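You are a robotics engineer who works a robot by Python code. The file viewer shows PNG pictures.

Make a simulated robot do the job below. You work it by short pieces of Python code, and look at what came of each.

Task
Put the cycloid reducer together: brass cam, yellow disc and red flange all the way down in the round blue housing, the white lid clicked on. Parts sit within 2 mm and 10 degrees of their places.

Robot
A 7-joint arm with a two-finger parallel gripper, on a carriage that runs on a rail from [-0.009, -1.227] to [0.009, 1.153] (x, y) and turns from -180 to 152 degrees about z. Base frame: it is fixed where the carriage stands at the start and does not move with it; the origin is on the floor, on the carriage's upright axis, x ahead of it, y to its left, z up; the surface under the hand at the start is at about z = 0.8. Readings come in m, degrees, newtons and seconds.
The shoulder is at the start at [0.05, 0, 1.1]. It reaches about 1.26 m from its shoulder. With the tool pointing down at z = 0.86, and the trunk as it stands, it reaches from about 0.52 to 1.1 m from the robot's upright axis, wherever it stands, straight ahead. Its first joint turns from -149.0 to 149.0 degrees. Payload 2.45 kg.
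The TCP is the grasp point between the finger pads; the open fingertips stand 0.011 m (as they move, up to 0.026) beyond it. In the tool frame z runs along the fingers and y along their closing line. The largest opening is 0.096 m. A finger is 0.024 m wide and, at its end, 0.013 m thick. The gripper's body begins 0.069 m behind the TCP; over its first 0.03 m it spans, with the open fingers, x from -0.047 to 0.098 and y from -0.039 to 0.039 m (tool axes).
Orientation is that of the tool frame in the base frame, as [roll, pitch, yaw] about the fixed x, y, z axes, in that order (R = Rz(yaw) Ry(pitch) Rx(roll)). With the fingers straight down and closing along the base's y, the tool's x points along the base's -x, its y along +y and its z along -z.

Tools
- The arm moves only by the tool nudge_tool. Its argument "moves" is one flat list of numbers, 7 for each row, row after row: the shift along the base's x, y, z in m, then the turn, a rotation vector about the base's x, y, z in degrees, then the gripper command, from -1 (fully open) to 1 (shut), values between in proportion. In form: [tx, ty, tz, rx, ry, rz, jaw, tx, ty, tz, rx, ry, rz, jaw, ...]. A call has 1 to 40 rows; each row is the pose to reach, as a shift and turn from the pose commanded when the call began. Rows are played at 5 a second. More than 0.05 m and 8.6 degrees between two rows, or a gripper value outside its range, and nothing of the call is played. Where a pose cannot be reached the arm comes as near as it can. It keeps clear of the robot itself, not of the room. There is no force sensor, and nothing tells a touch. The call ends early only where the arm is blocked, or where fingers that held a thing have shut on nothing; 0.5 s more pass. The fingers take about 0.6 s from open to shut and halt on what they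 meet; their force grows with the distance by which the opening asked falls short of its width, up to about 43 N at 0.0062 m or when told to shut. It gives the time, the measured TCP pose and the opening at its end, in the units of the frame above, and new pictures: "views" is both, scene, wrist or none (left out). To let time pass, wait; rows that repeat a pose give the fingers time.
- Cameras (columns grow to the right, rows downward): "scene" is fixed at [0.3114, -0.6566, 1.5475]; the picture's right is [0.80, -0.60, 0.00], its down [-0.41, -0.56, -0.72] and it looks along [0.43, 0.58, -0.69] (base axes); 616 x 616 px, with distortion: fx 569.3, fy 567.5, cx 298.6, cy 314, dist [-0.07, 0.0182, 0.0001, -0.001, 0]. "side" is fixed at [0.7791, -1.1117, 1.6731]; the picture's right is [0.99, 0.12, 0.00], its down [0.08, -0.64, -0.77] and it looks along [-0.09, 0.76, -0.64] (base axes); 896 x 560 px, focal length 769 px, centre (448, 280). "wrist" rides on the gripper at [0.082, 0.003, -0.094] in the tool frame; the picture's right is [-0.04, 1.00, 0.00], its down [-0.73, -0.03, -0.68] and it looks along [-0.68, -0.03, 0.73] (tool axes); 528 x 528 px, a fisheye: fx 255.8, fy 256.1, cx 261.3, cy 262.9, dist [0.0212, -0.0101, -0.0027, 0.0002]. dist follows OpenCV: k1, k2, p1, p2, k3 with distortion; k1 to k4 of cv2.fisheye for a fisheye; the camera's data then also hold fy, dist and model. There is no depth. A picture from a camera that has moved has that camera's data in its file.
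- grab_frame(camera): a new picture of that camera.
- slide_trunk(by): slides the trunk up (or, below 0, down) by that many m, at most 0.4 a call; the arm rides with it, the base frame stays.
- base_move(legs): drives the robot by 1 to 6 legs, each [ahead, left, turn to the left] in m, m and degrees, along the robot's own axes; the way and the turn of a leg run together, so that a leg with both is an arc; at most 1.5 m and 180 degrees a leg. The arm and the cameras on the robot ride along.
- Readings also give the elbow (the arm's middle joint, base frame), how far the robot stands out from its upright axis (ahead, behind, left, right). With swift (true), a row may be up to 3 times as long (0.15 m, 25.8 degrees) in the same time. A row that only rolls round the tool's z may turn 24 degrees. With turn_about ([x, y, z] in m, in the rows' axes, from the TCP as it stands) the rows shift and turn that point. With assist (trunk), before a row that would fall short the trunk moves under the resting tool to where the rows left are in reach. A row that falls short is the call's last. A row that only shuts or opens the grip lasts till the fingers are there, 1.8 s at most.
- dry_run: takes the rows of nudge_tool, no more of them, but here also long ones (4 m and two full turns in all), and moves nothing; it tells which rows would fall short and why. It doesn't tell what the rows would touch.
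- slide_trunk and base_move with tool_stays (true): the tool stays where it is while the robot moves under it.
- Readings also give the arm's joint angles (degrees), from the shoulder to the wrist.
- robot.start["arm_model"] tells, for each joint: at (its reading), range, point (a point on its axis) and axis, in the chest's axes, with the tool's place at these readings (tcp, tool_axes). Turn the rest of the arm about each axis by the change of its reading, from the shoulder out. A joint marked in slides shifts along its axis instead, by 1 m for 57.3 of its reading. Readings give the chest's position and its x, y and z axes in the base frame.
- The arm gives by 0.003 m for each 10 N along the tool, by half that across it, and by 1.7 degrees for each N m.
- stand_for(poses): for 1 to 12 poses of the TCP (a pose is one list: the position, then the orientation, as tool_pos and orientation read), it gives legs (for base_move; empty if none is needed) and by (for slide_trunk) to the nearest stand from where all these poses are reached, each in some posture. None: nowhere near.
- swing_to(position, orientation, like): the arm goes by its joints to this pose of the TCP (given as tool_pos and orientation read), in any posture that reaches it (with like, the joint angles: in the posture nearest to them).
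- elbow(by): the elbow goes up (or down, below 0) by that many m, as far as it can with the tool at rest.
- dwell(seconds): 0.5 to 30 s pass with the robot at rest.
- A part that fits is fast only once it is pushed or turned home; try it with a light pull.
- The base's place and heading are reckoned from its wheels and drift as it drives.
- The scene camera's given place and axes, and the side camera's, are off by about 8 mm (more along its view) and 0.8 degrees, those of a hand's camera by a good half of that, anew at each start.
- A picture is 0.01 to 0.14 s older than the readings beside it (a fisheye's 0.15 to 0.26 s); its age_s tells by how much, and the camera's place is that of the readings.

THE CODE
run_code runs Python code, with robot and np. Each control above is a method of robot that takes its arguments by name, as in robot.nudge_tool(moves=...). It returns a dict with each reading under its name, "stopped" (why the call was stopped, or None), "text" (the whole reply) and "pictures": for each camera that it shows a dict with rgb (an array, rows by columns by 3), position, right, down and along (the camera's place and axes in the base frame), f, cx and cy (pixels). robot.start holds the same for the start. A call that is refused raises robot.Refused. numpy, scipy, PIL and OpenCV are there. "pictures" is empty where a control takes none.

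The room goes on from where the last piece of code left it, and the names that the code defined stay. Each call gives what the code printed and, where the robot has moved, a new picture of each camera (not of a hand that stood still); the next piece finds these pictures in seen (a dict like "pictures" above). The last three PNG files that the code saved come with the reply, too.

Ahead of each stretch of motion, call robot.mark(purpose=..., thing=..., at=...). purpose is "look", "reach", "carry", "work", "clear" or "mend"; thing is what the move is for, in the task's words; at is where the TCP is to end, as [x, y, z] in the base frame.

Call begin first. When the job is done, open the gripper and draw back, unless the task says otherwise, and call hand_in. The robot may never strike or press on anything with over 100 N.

Request:
begin()

```text
The code runs in /workdir/runs/start0.
t: 0.0
tool_pos: [0.759, -0.0516, 1.0992]
orientation: [-179.9, 0.0, 180.0]
grip_width: 0.0959
joint angles: [4.1, 106.9, 9.3, 6.9, 0.0, -106.9, -4.1]
elbow: [0.6639, -0.0441, 1.2856]
trunk travel left (down, up): [-0.605, 0.105]
robot x, y, heading: [0.0006, 0.0003, 0.2]
stands out: [0.806, 0.267, 1.364, 1.438]
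chest position: [0.0001, 0.0002, 1.1011]
chest axes: [[1.0, 0.0, 0.0], [0.0, 1.0, 0.0], [0.0, 0.0, 1.0]]
at 0 s; pictures: scene, wrist, side
```

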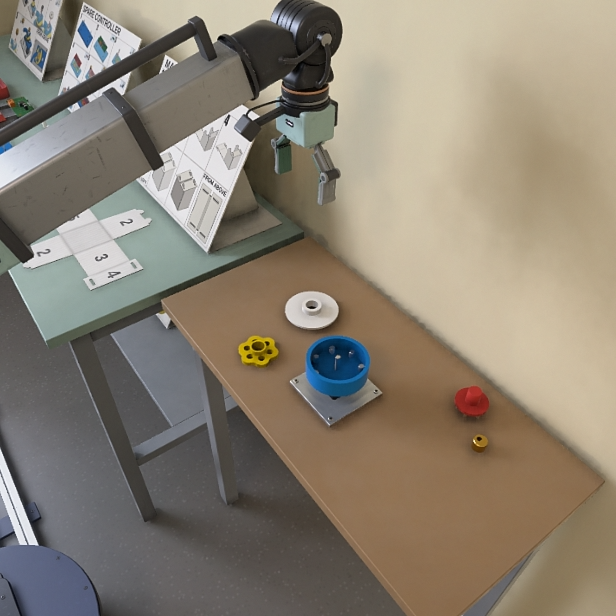

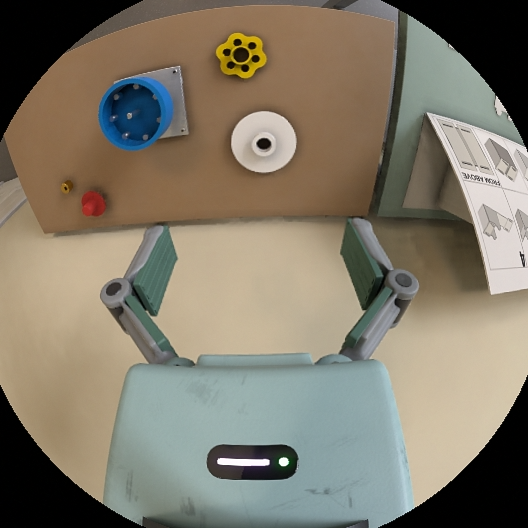

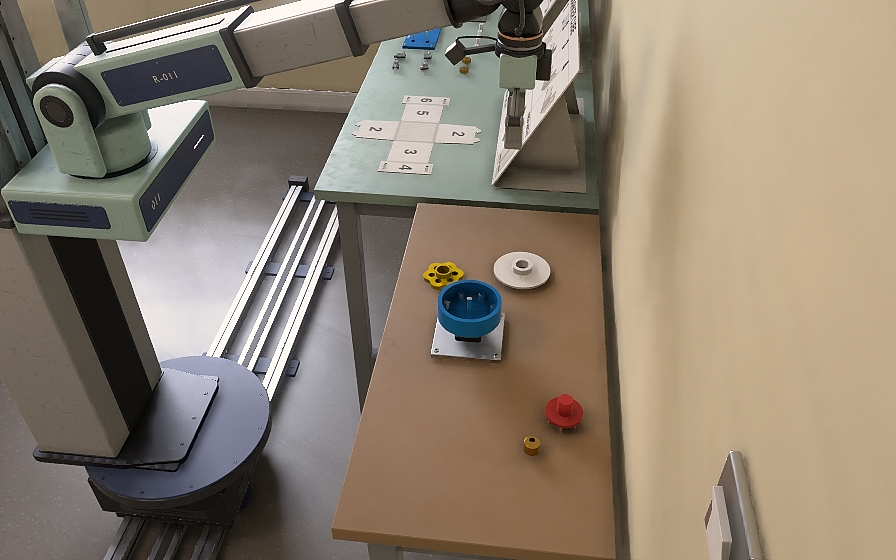

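```python
import cv2, json
from PIL import Image
S=robot.start
print(S.keys())
for k,v in S.items():
    if k not in('pictures','text'): print(k,v)
for k,p in S['pictures'].items():
    print(k,{a:b for a,b in p.items() if a!='rgb'})
def crop(p,box,s,name):
    x0,y0,x1,y1=box
    im=p['rgb'][y0:y1,x0:x1]
    im=cv2.resize(im,None,fx=s,fy=s,interpolation=cv2.INTER_CUBIC)
    Image.fromarray(im).save(name)
P0=S['pictures']
crop(P0['scene'],(225,280,405,440),6,'a.png')
crop(P0['side'],(410,240,570,370),7,'b.png')
crop(P0['wrist'],(50,20,310,230),4,'c.png')
```

```text
dict_keys(['stopped', 'text', 't', 'tool_pos', 'orientation', 'grip_width', 'joint angles', 'elbow', 'trunk travel left (down, up)', 'robot x, y, heading', 'stands out', 'chest position', 'chest axes', 'pictures', 'arm_model'])
stopped None
t 0.0
tool_pos [0.759, -0.0516, 1.0992]
orientation [-179.9, 0.0, 180.0]
grip_width 0.0959
joint angles [4.1, 106.9, 9.3, 6.9, 0.0, -106.9, -4.1]
elbow [0.6639, -0.0441, 1.2856]
trunk travel left (down, up) [-0.605, 0.105]
robot x, y, heading [0.0006, 0.0003, 0.2]
stands out [0.806, 0.267, 1.364, 1.438]
chest position [0.0001, 0.0002, 1.1011]
chest axes [[1.0, 0.0, 0.0], [0.0, 1.0, 0.0], [0.0, 0.0, 1.0]]
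arm_model {'at': [4.07, 106.87, 9.28, 6.94, 0.0, -106.88, -4.08], 'range': [[-147.0, 147.0], [38.0, 138.0], [0.0, 17.0], [0.0, 17.0], [-164.0, 164.0], [-115.0, 115.0], [-172.0, 172.0]], 'point': [[0.05, 0.0, -0.13], [0.05, 0.0, 0.0], [0.5291, -0.0341, 0.1457], [0.6638, -0.0437, 0.1867], [0.6638, -0.0437, 0.1867], [0.7593, -0.0505, 0.2157], [0.7593, -0.0505, 0.1507]], 'axis': [[0.0, 0.0, -1.0], [-0.071, -0.9975, 0.0], [0.9545, -0.068, 0.2903], [0.9545, -0.068, 0.2903], [0.9545, -0.068, 0.2903], [-0.0711, -0.9975, 0.0001], [-0.0001, -0.0001, -1.0]], 'slides': [False, False, True, True, False, False, False], 'tcp': [0.7593, -0.0505, -0.0009], 'tool_axes': [[-1.0, 0.0, 0.0001], [0.0, 1.0, -0.0001], [-0.0001, -0.0001, -1.0]]}
scene {'position': array([ 0.3114, -0.6566,  1.5475]), 'right': array([ 0.8026, -0.5966,  0.    ]), 'down': array([-0.4139, -0.5568, -0.7202]), 'along': array([ 0.4296,  0.578 , -0.6938]), 'f': 569.3, 'cx': 298.6, 'cy': 314.0, 'fy': 567.5, 'dist': array([-0.07  ,  0.0182,  0.0001, -0.001 ,  0.    ]), 'model': 'radial', 'age_s': 0.059}
wrist {'position': array([ 0.6767, -0.0483,  1.193 ]), 'right': array([ 3.930e-02,  9.992e-01, -3.000e-04]), 'down': array([ 0.7326, -0.0287,  0.68  ]), 'along': array([ 0.6795, -0.0269, -0.7332]), 'f': 255.8, 'cx': 261.3, 'cy': 262.9, 'fy': 256.1, 'dist': array([ 0.0212, -0.0101, -0.0027,  0.0002]), 'model': 'fisheye', 'age_s': 0.178}
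side {'position': array([ 0.7791, -1.1117,  1.6731]), 'right': array([0.9928, 0.1195, 0.    ]), 'down': array([ 0.0767, -0.6373, -0.7668]), 'along': array([-0.0916,  0.7613, -0.6419]), 'f': 769.3, 'cx': 448.0, 'cy': 280.0, 'age_s': 0.051}
at 0 s; pictures: a.png, b.png, c.png
```

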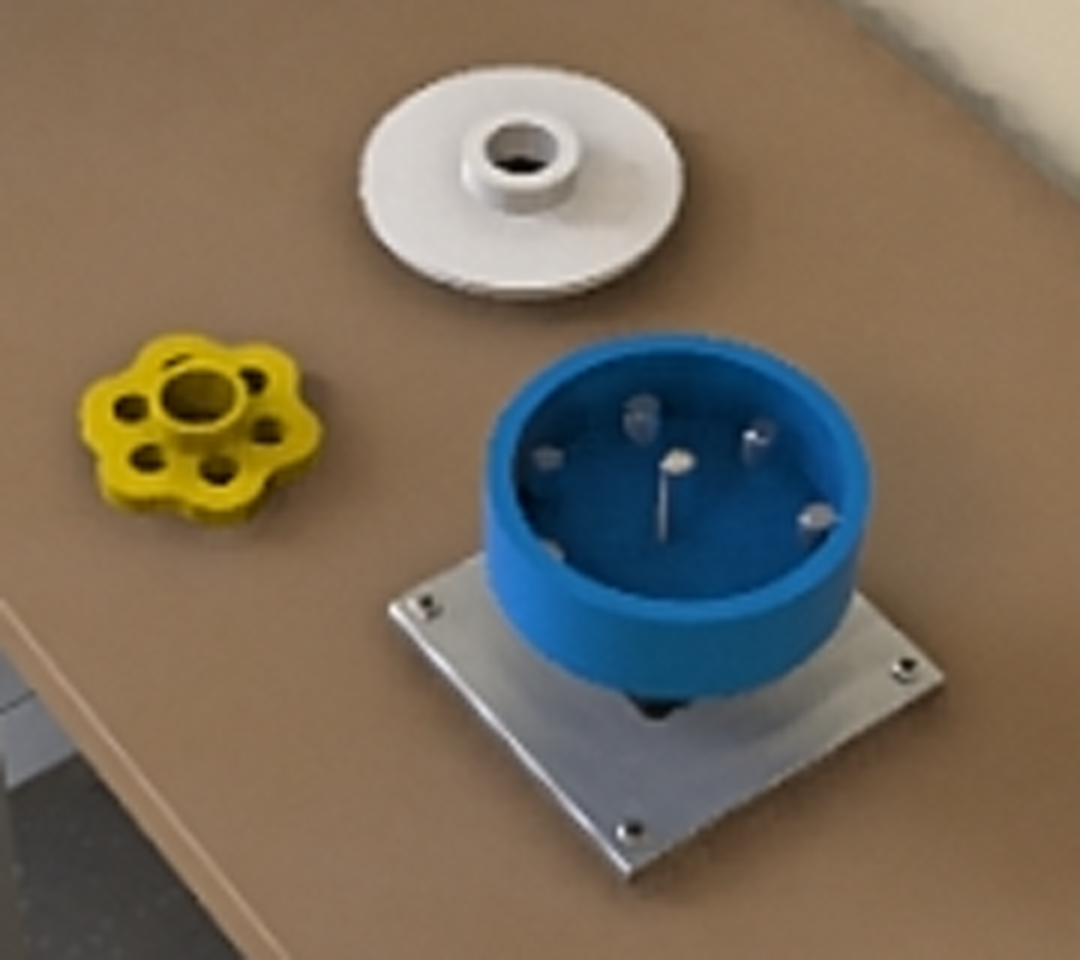

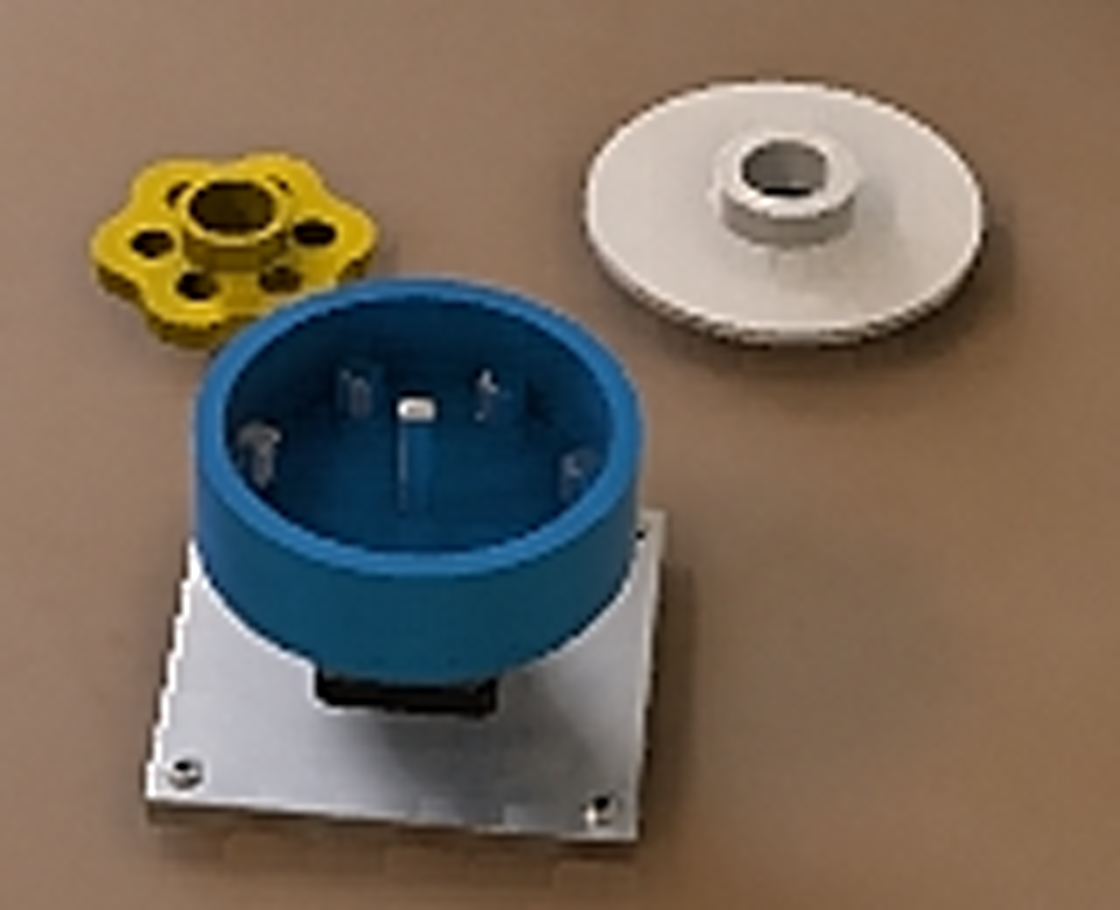

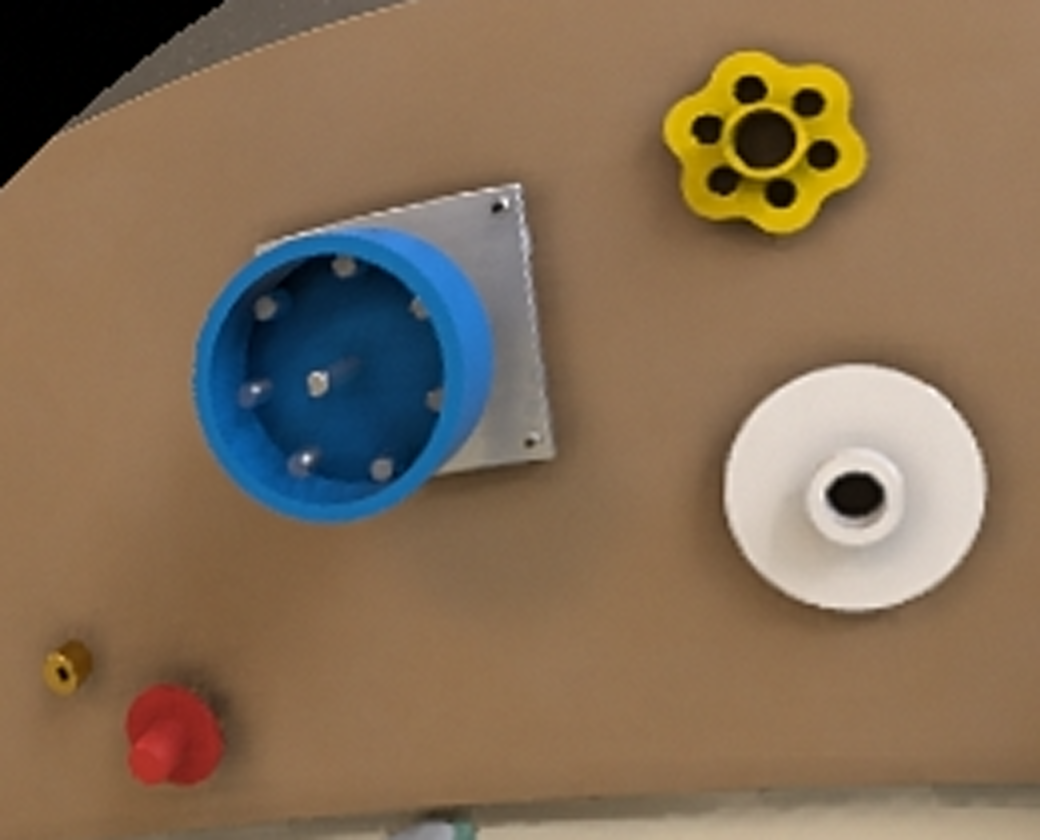

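```python
crop(P0['scene'],(440,375,510,465),11,'a.png')
crop(P0['side'],(510,385,600,465),11,'b.png')
crop(P0['wrist'],(50,170,120,225),14,'c.png')
from scipy.spatial.transform import Rotation as Rot
def camR(p): 
    R=np.array([p['right'],p['down'],p['along']],float)
    u,s,vt=np.linalg.svd(R); return u@vt
def Kof(p): return np.array([[p['f'],0,p['cx']],[0,p.get('fy',p['f']),p['cy']],[0,0,1.]])
def ray(p,uv):
    uv=np.array(uv,float).reshape(-1,1,2)
    m=p.get('model')
    if m=='fisheye':
        x=(uv[:,0,0]-p['cx'])/p['f']; y=(uv[:,0,1]-p['cy'])/p['fy']
        td=np.hypot(x,y); k=p['dist']; t=td.copy()
        for i in range(20):
            t=td/(1+k[0]*t**2+k[1]*t**4+k[2]*t**6+k[3]*t**8)
        s=np.sin(t)/np.maximum(td,1e-12)
        d=np.c_[x*s,y*s,np.cos(t)]
    else:
        n=cv2.undistortPoints(uv,Kof(p),np.array(p.get('dist',np.zeros(5)),float))[:,0]
        d=np.c_[n,np.ones(len(n))]; d/=np.linalg.norm(d,axis=1)[:,None]
    return d@camR(p)
def proj(p,X):
    X=np.array(X,float).reshape(-1,3)
    c=(X-p['position'])@camR(p).T
    if p.get('model')=='fisheye':
        r=np.hypot(c[:,0],c[:,1]); t=np.arctan2(r,c[:,2]); k=p['dist']
        td=t*(1+k[0]*t**2+k[1]*t**4+k[2]*t**6+k[3]*t**8)
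        s=td/np.maximum(r,1e-12)
        return np.c_[p['cx']+p['f']*c[:,0]*s,p['cy']+p['fy']*c[:,1]*s]
    return cv2.projectPoints(c,np.zeros(3),np.zeros(3),Kof(p),np.array(p.get('dist',np.zeros(5)),float))[0][:,0]
def onz(p,uv,z):
    d=ray(p,uv); t=(z-p['position'][2])/d[:,2]
    return p['position']+d*t[:,None]
def tri(obs):
    A=np.zeros((3,3));b=np.zeros(3)
    for p,uv in obs:
        d=ray(p,uv)[0];M=np.eye(3)-np.outer(d,d);A+=M;b+=M@p['position']
    X=np.linalg.solve(A,b)
    return X,[np.round(proj(p,X)[0]-uv,1) for p,uv in obs]
def uc(box,s,x,y): return np.array([box[0]+(x+.5)/s-.5,box[1]+(y+.5)/s-.5])
sa=lambda x,y:(P0['scene'],uc((225,280),6,x,y))
sb=lambda x,y:(P0['side'],uc((410,240),7,x,y))
sc=lambda x,y:(P0['wrist'],uc((50,20),4,x,y))
np.set_printoptions(precision=4,suppress=True,linewidth=150)
pts0={'shaft':[sa(677,461),sb(415,408),sc(318,382)],
'lid':[sa(521,147),sb(785,167),sc(855,502)],
'disc':[sa(198,395),sb(234,207),sc(764,141)],
'c1':[sa(390,605),sc(520,184)],
'c2':[sa(629,870),sb(146,797),sc(256,247)],
'c3':[sa(944,675),sb(636,838)],
'c4':[sb(664,512),sc(553,457)]}
for k,o in pts0.items(): print(k,*tri(o))
```

```text
shaft [ 0.7085 -0.2155  0.8845] [array([-3.1,  0.8]), array([3. , 0.3]), array([-2.2,  0.4])]
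lid [ 0.7849 -0.0522  0.8319] [array([-2.3,  0.6]), array([ 1.9, -0.4]), array([-1.7,  0.4])]
disc [ 0.6514 -0.0758  0.8253] [array([-1.6,  0.9]), array([ 3.3, -0.5]), array([-1.6, -1.7])]
c1 [ 0.6589 -0.1611  0.8102] [array([-1. ,  0.2]), array([-0.5,  1.1])]
c2 [ 0.6545 -0.2696  0.8101] [array([-2.2,  0.7]), array([2.9, 0.2]), array([-1.4, -0.3])]
c3 [ 0.7604 -0.2781  0.8201] [array([0. , 0.5]), array([ 0.3, -0.4])]
c4 [ 0.7611 -0.162   0.8115] [array([ 1.1, -0.2]), array([-0.3, -1.2])]
at 0 s; pictures: a.png, b.png, c.png
```

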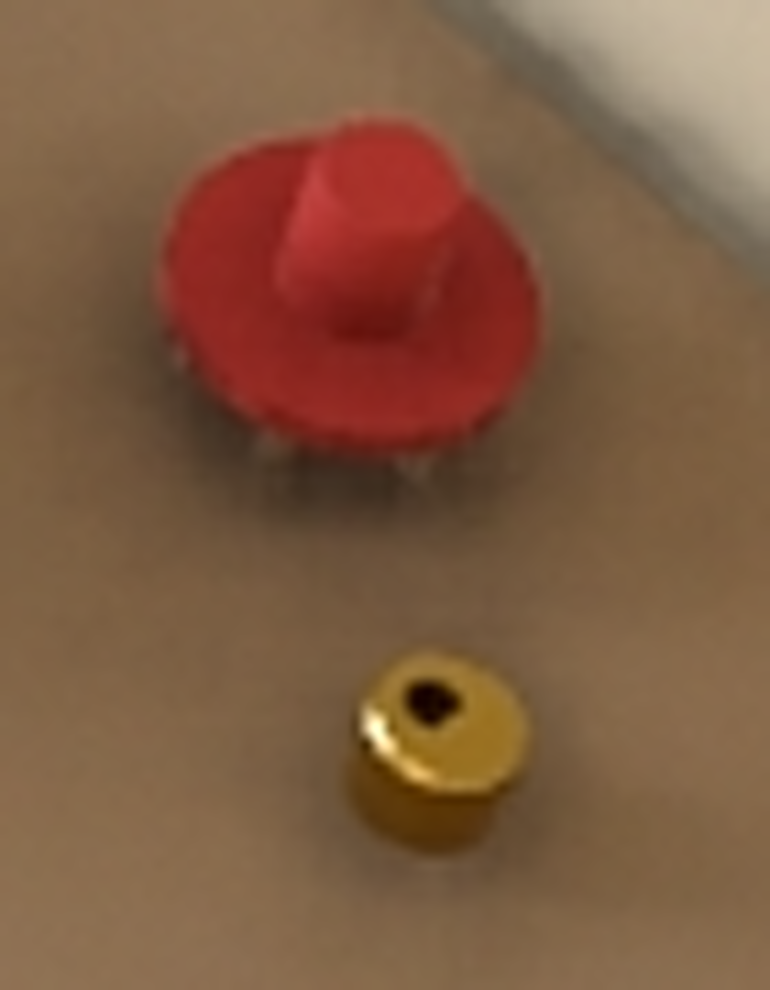

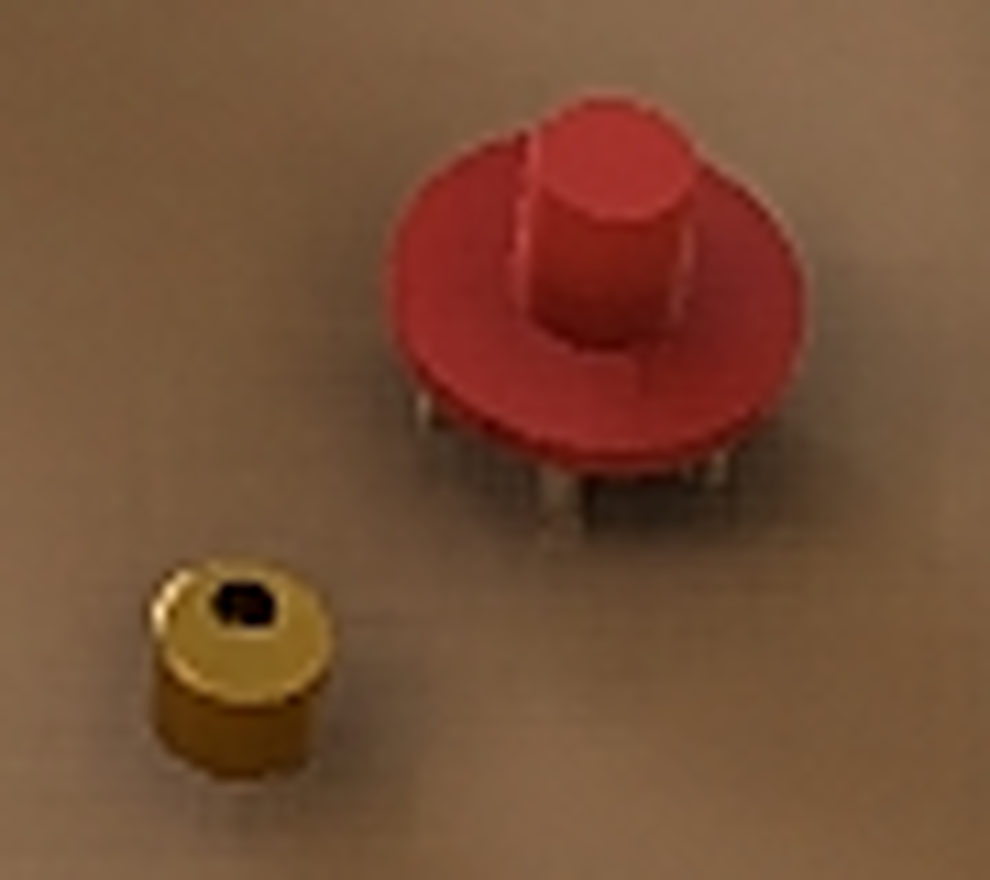

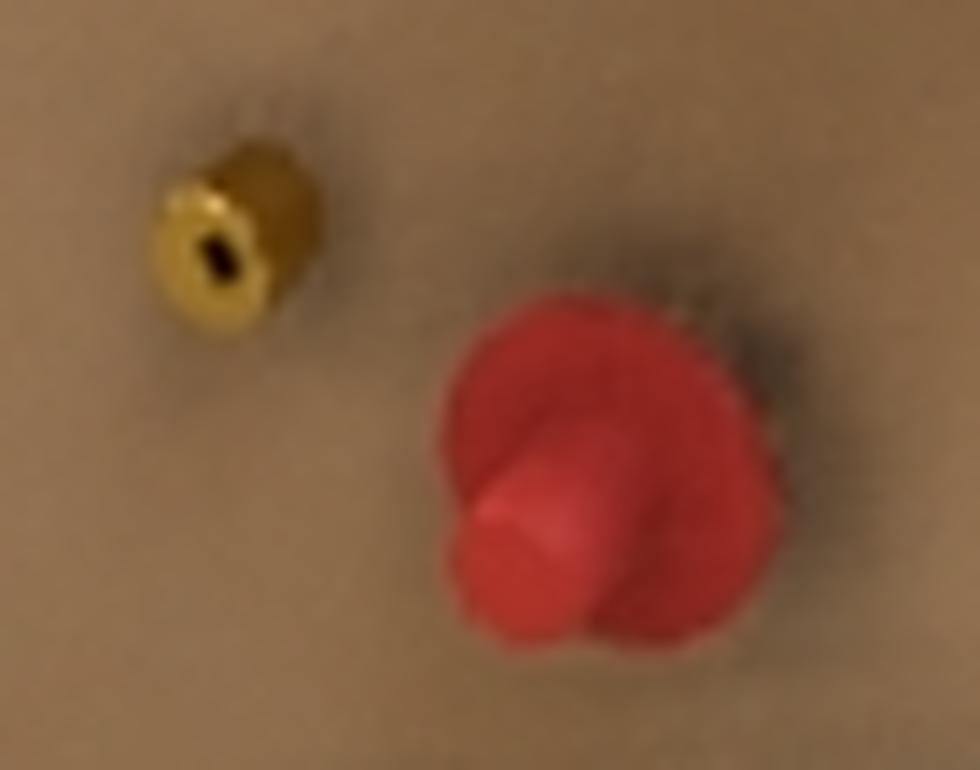

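```python
sa2=lambda x,y:(P0['scene'],uc((440,375),11,x,y))
sb2=lambda x,y:(P0['side'],uc((510,385),11,x,y))
sc2=lambda x,y:(P0['wrist'],uc((50,170),14,x,y))
pts0.update({'camtop':[sa2(445,722),sb2(241,631),sc2(211,257)],
'camhole':[sa2(431,702),sb2(243,603),sc2(219,258)],
'fltop':[sa2(390,177),sb2(614,156),sc2(520,580)]})
for k in ['camtop','camhole','fltop']: print(k,*tri(pts0[k]))
def w(f,a,b,z):
    p,u=f(*a);_,v=f(*b);return np.linalg.norm(onz(p,u,z)-onz(p,v,z))
print('cam D',w(sb2,(150,625),(333,635),.826))
print('fl D',w(sb2,(388,285),(806,300),.83),'stem',w(sb2,(533,156),(696,158),.86))
print('hous',w(sb,(193,428),(642,428),.89),w(sb,(222,428),(612,428),.89))
print('lid',w(sb,(585,205),(985,210),.815),w(sb,(718,170),(855,170),.83),w(sb,(740,168),(830,168),.83))
print('disc',w(sb,(90,245),(380,232),.815),w(sb,(177,208),(292,208),.825),w(sb,(188,208),(280,208),.825))
Image.fromarray(cv2.resize(P0['wrist']['rgb'],None,fx=2,fy=2,interpolation=cv2.INTER_CUBIC)).save('a.png')
crop(P0['scene'],(220,60,380,220),6,'b.png')
crop(P0['side'],(430,0,590,160),6,'c.png')
```

```text
camtop [ 0.8152 -0.4325  0.8188] [array([-2.5,  0.1]), array([1.3, 1.1]), array([-0.9,  0.8])]
camhole [ 0.8152 -0.4295  0.8203] [array([-2.5, -0. ]), array([1.2, 1.2]), array([-0.9,  0.8])]
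fltop [ 0.8592 -0.3745  0.8475] [array([-3.2, -0. ]), array([1.6, 1.5]), array([-1.2,  1.2])]
cam D 0.022731587431692592
fl D 0.05367215733875209 stem 0.020562685801361773
hous 0.09854986624851514 0.08560010636072035
lid 0.10086222772440431 0.0342741888681398 0.022526141238350478
disc 0.0728646465836431 0.02869277077747156 0.022954216571228574
at 0 s; pictures: a.png, b.png, c.png
```

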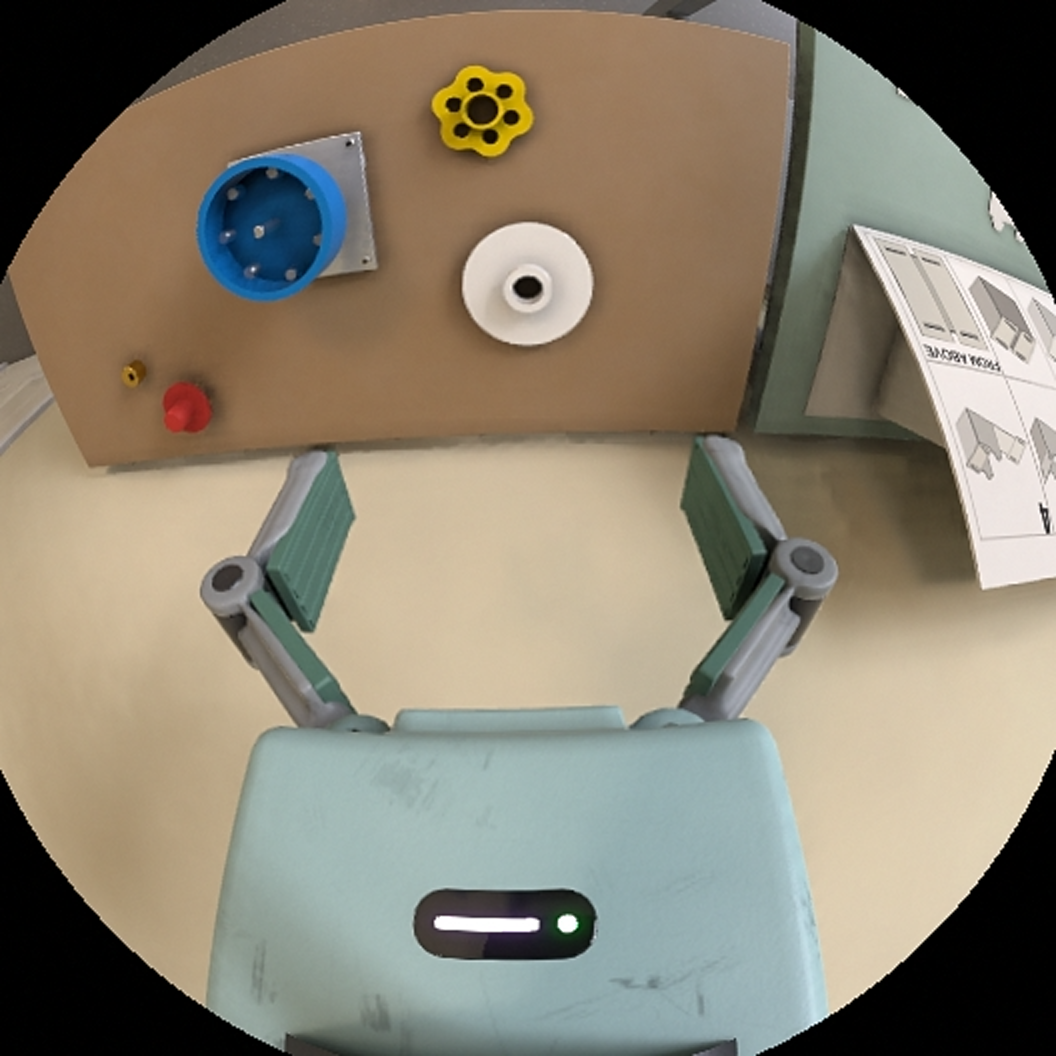

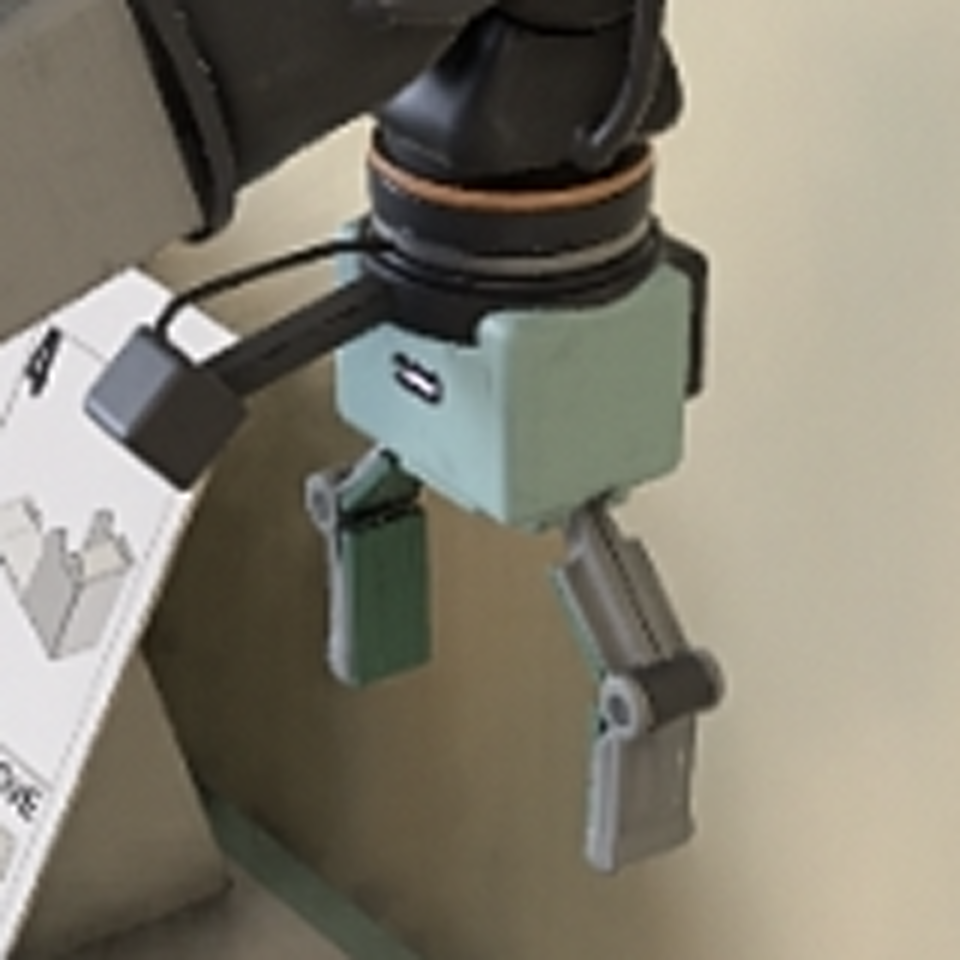

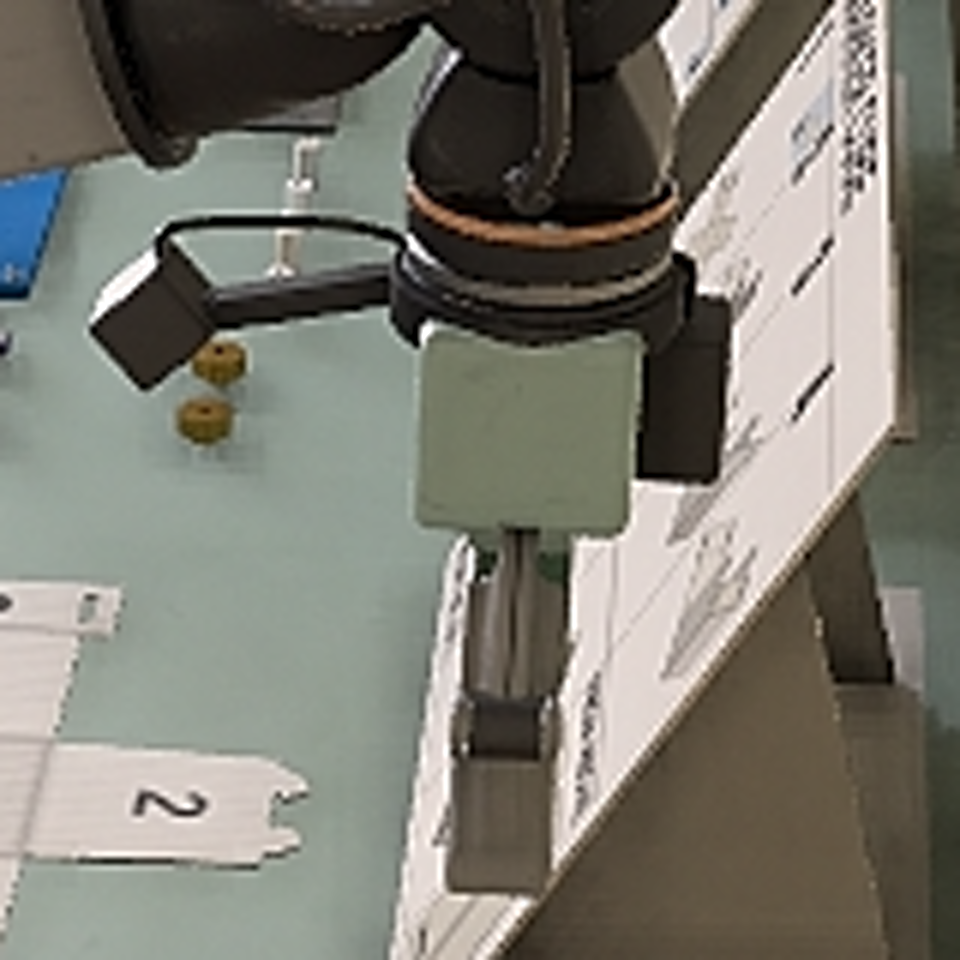

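```python
def Rof(o): return Rot.from_euler('xyz',o,degrees=True).as_matrix()
R0=np.diag([-1.,1,-1])
def Rz(a): return Rot.from_euler('z',a,degrees=True).as_matrix()
cmd={'p':np.array(S['tool_pos']),'R':R0.copy(),'jaw':-1.}
LOG=[{'r':S,'pics':P0,'name':'start'}]
def jw(w): return float(np.clip(1-2*w/0.096,-1,1))
def rows_for(wps,v=0.035,wv=7.,nmin=2,ease=True):
    # wps: list of (pos,yaw or R,jaw)
    nodes=[(cmd['p'],cmd['R'],cmd['jaw'])]
    for p,y,j in wps:
        R=nodes[-1][1] if y is None else (Rz(y)@R0 if np.isscalar(y) else y)
        nodes.append((np.array(p,float),R,nodes[-1][2] if j is None else j))
    c=[0]
    for a,b in zip(nodes,nodes[1:]):
        ang=np.degrees(Rot.from_matrix(b[1]@a[1].T).magnitude())
        c.append(c[-1]+max(np.linalg.norm(b[0]-a[0])/v,ang/wv,1e-3))
    n=max(nmin,int(np.ceil(c[-1]*(1.2 if ease else 1))))
    rows=[]
    for i in range(1,n+1):
        u=i/n
        if ease: u=0.6*u+0.4*(3*u*u-2*u**3)
        s=u*c[-1]; k=min(max(np.searchsorted(c,s)-1,0),len(nodes)-2)
        f=(s-c[k])/(c[k+1]-c[k]); a,b=nodes[k],nodes[k+1]
        p=a[0]+f*(b[0]-a[0]); R=Rot.from_rotvec(f*Rot.from_matrix(b[1]@a[1].T).as_rotvec()).as_matrix()@a[1]
        rows.append([*(p-cmd['p']),*Rot.from_matrix(R@cmd['R'].T).as_rotvec(degrees=True),float(np.clip(a[2]+f*(b[2]-a[2]),-1,1))])
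    return np.array(rows),nodes[-1]
def show(r):
    print('t',r['t'],'pos',r['tool_pos'],'ori',r['orientation'],'w',r['grip_width'],'stopped',r['stopped'],'| cmd',cmd['p'],'err mm',np.round((np.array(r['tool_pos'])-cmd['p'])*1e3,1))
def snap(r,name):
    pics={}
    for c in('wrist','scene','side'):
        g=robot.grab_frame(camera=c); pics[c]=g['pictures'][c]
    LOG.append({'r':r,'pics':pics,'name':name}); print('LOG',len(LOG)-1,name)
    return pics
def play(rows,end,name=None):
    r=robot.nudge_tool(moves=[float(x) for x in np.ravel(rows)])
    cmd['p'],cmd['R'],cmd['jaw']=end[0].copy(),end[1].copy(),end[2]
    show(r)
    if r['stopped']: print(r['text'])
    if name: snap(r,name)
    return r
def go(wps,name=None,**k):
    rows,end=rows_for(wps,**k); return play(rows,end,name)
rows,end=rows_for([([0.785,-0.215,0.935],0,jw(0.07)),([0.815,-0.432,0.83],0,None)])
print(robot.dry_run(moves=[float(x) for x in rows.ravel()])['text'])
robot.mark(purpose='reach',thing='brass cam',at=[0.785,-0.215,0.935])
r=go([([0.785,-0.215,0.935],0,jw(0.07))],'overhousing')
print(r['text'])
```

```text
every row is in reach
t 2.5 pos [0.786, -0.2148, 0.9365] ori [179.9, 0.3, 179.9] w 0.0696 stopped None | cmd [ 0.785 -0.215  0.935] err mm [1.  0.2 1.5]
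LOG 1 overhousing
t: 2.5
tool_pos: [0.786, -0.2148, 0.9365]
orientation: [179.9, 0.3, 179.9]
grip_width: 0.0696
joint angles: [16.3, 93.9, 9.9, 7.7, 0.2, -93.8, -16.3]
elbow: [0.6874, -0.1878, 1.1477]
joints allow a turn about the tool's z of: [180.0, -150.0]
trunk travel left (down, up): [-0.605, 0.105]
robot x, y, heading: [0.0006, 0.0003, 0.2]
stands out: [0.832, 0.267, 1.364, 1.438]
chest position: [0.0001, 0.0002, 1.1011]
chest axes: [[1.0, 0.0, 0.0], [0.0, 1.0, 0.0], [0.0, 0.0, 1.0]]
at 2 s; pictures: scene, wrist, side
```

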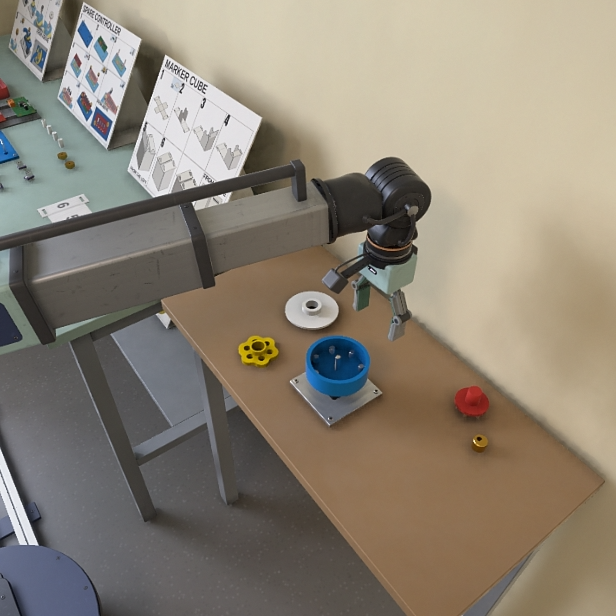

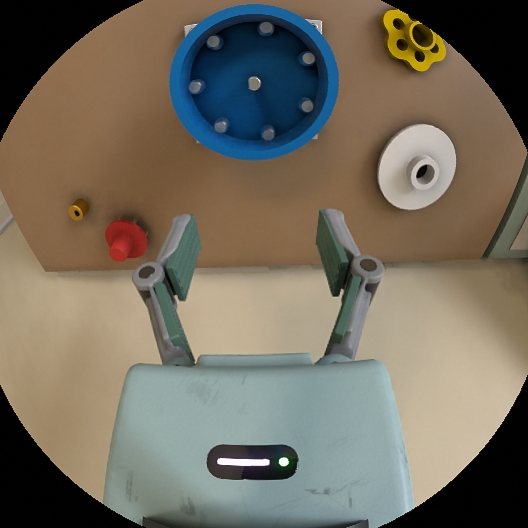

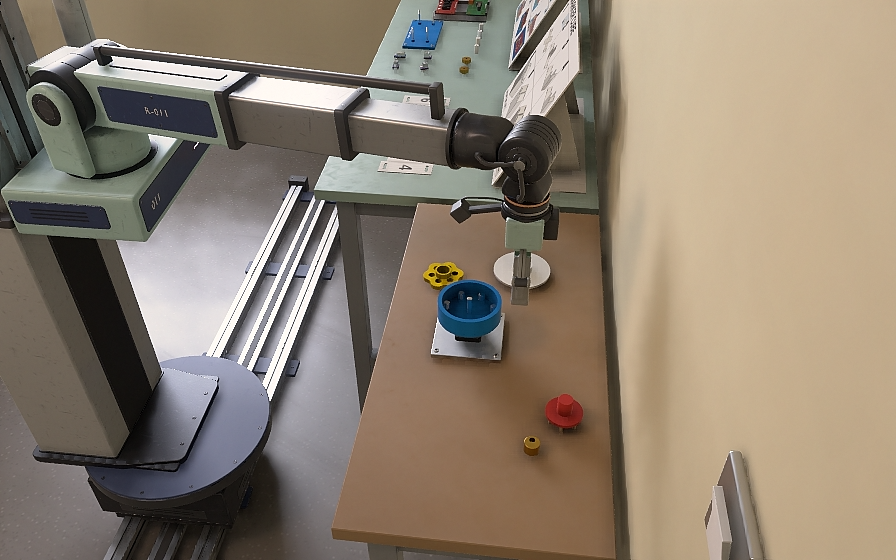

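```python
def avg(cam,n=8):
    ps=[robot.grab_frame(camera=cam)['pictures'][cam] for i in range(n)]
    p=dict(ps[-1]); a=np.array([q['rgb'] for q in ps],float)
    p['rgb']=np.round(a.mean(0)).astype(np.uint8); print('std',a.std(0).mean(), np.std([q['position'] for q in ps],axis=0)); return p
def ortho(p,c,z,half,n=900):
    # top view: +x right, +y up
    g=(np.arange(n)-(n-1)/2)*2*half/n
    X,Y=np.meshgrid(c[0]+g,c[1]-g)
    uv=proj(p,np.c_[X.ravel(),Y.ravel(),np.full(n*n,z)]).reshape(n,n,2).astype(np.float32)
    return cv2.remap(p['rgb'],uv[...,0],uv[...,1],cv2.INTER_CUBIC)
def sv(im,name): Image.fromarray(im).save(name)
W1=avg('wrist'); LOG[1]['pics']['wrist']=W1
print({a:b for a,b in W1.items() if a!='rgb'})
X,e=tri([pts0['shaft'][2],(W1,np.array([254.5,83.3]))]);print(X,e)
sv(ortho(W1,X,X[2],0.06),'a.png'); sv(ortho(W1,X,X[2],0.009),'b.png')
crop(W1,(160,0,350,170),6,'c.png')
```

```text
std 4.40053614461759 [0. 0. 0.]
{'position': array([ 0.703 , -0.2108,  1.0295]), 'right': array([0.0399, 0.9992, 0.0021]), 'down': array([ 0.7314, -0.0306,  0.6813]), 'along': array([ 0.6808, -0.0256, -0.732 ]), 'f': 255.8, 'cx': 261.3, 'cy': 262.9, 'fy': 256.1, 'dist': array([ 0.0212, -0.0101, -0.0027,  0.0002]), 'model': 'fisheye', 'age_s': 0.193}
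[ 0.71   -0.2145  0.8804] [array([0.2, 0.6]), array([-0.2, -1.4])]
at 2 s; pictures: a.png, b.png, c.png
```

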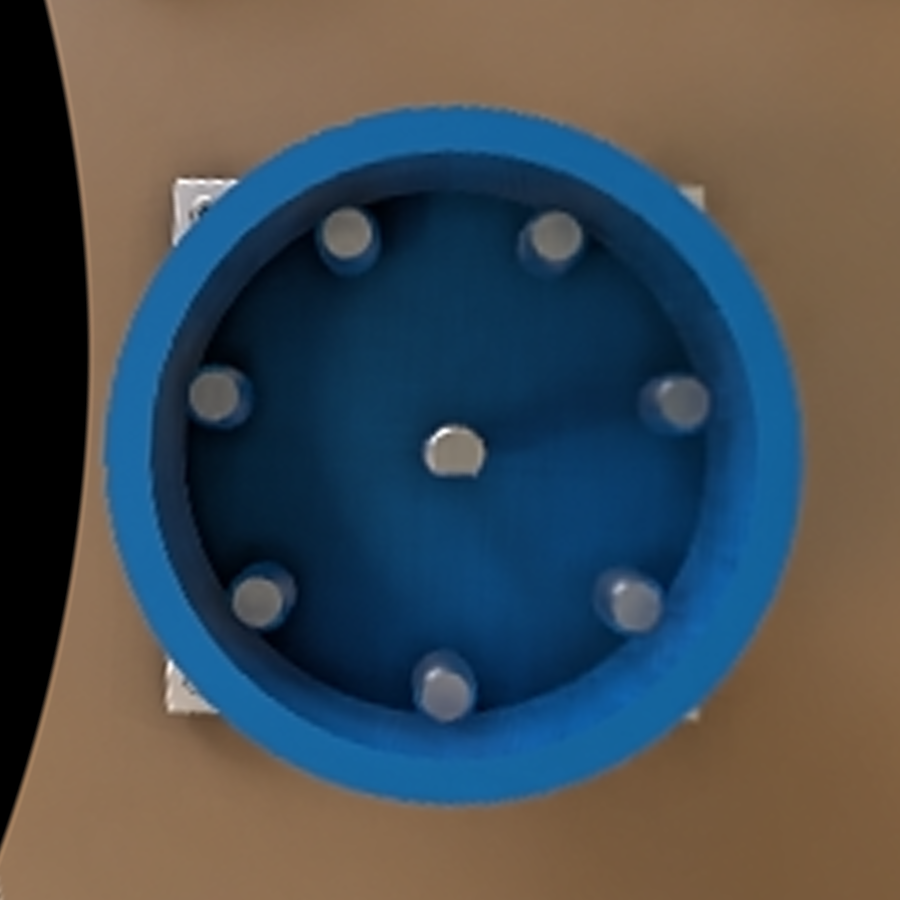

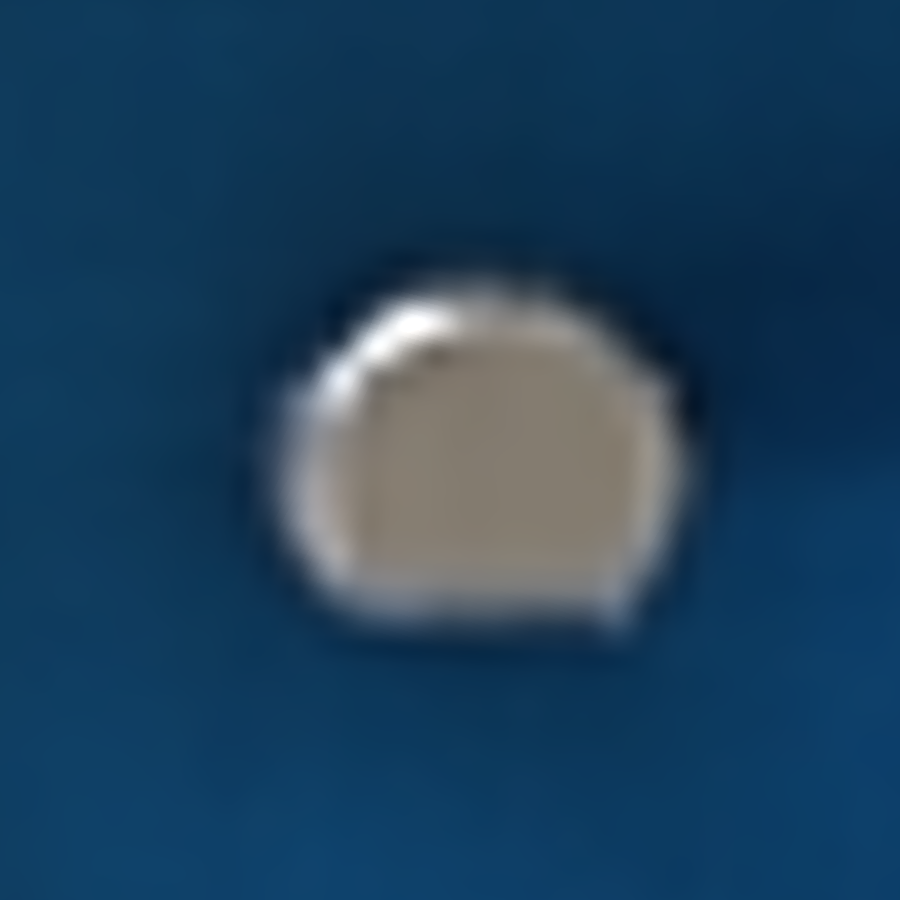

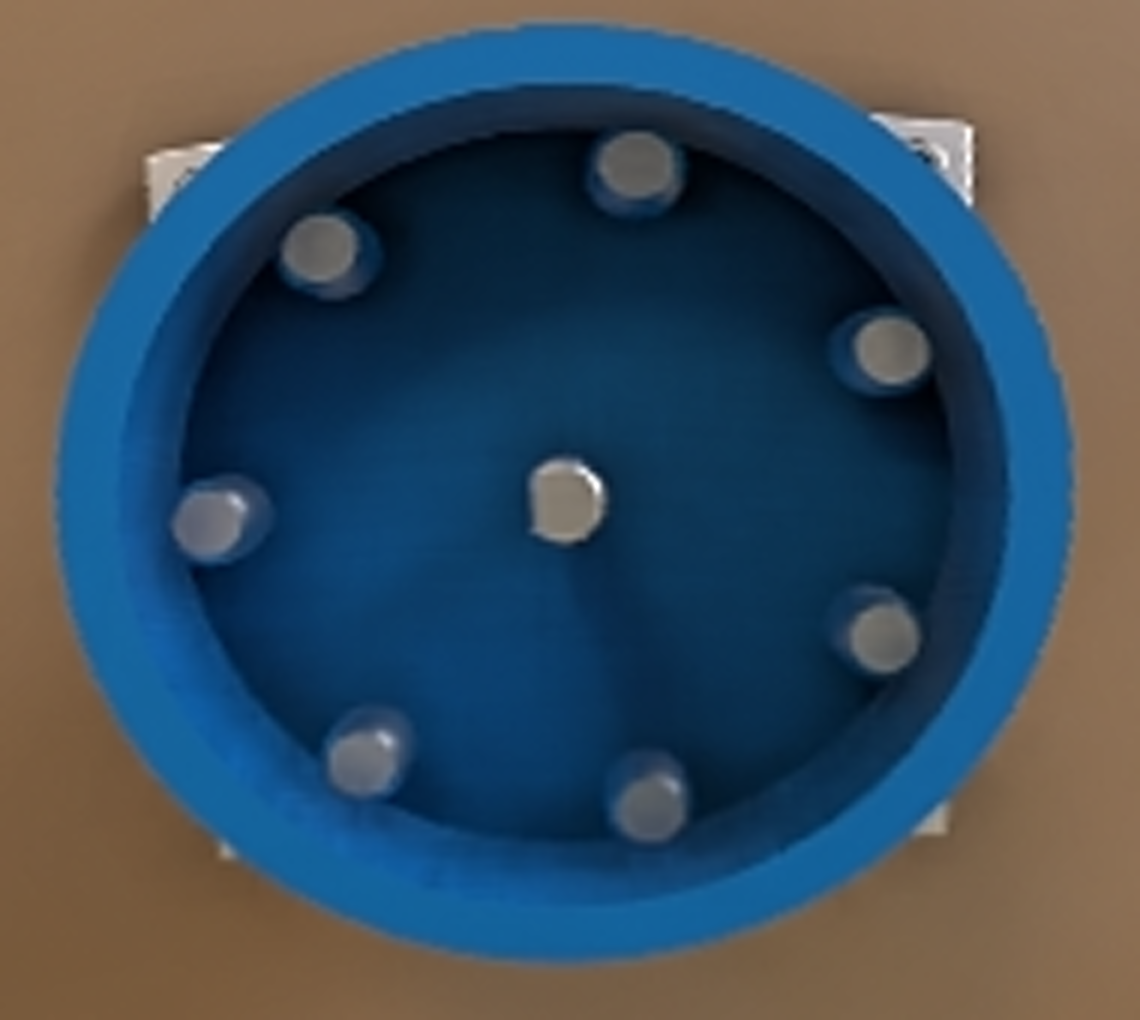

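```python
robot.mark(purpose='reach',thing='brass cam',at=[0.817,-0.431,0.865])
r=go([([0.812,-0.40,0.895],0,jw(0.048)),([0.817,-0.431,0.865],0,jw(0.044))],'overcam')
W2=avg('wrist'); LOG[-1]['pics']['wrist']=W2
sv(ortho(W2,[0.817,-0.431],0.819,0.025),'a.png')
crop(W2,(170,120,420,290),4,'b.png')
crop(W1,(55,185,165,275),9,'c.png')
```

```text
t 4.7 pos [0.8177, -0.4304, 0.8649] ori [179.8, -0.1, -180.0] w 0.0453 stopped None | cmd [ 0.817 -0.431  0.865] err mm [ 0.7  0.6 -0.1]
LOG 2 overcam
std 3.863978909312119 [0. 0. 0.]
at 5 s; pictures: scene, wrist, side, a.png, b.png, c.png
```

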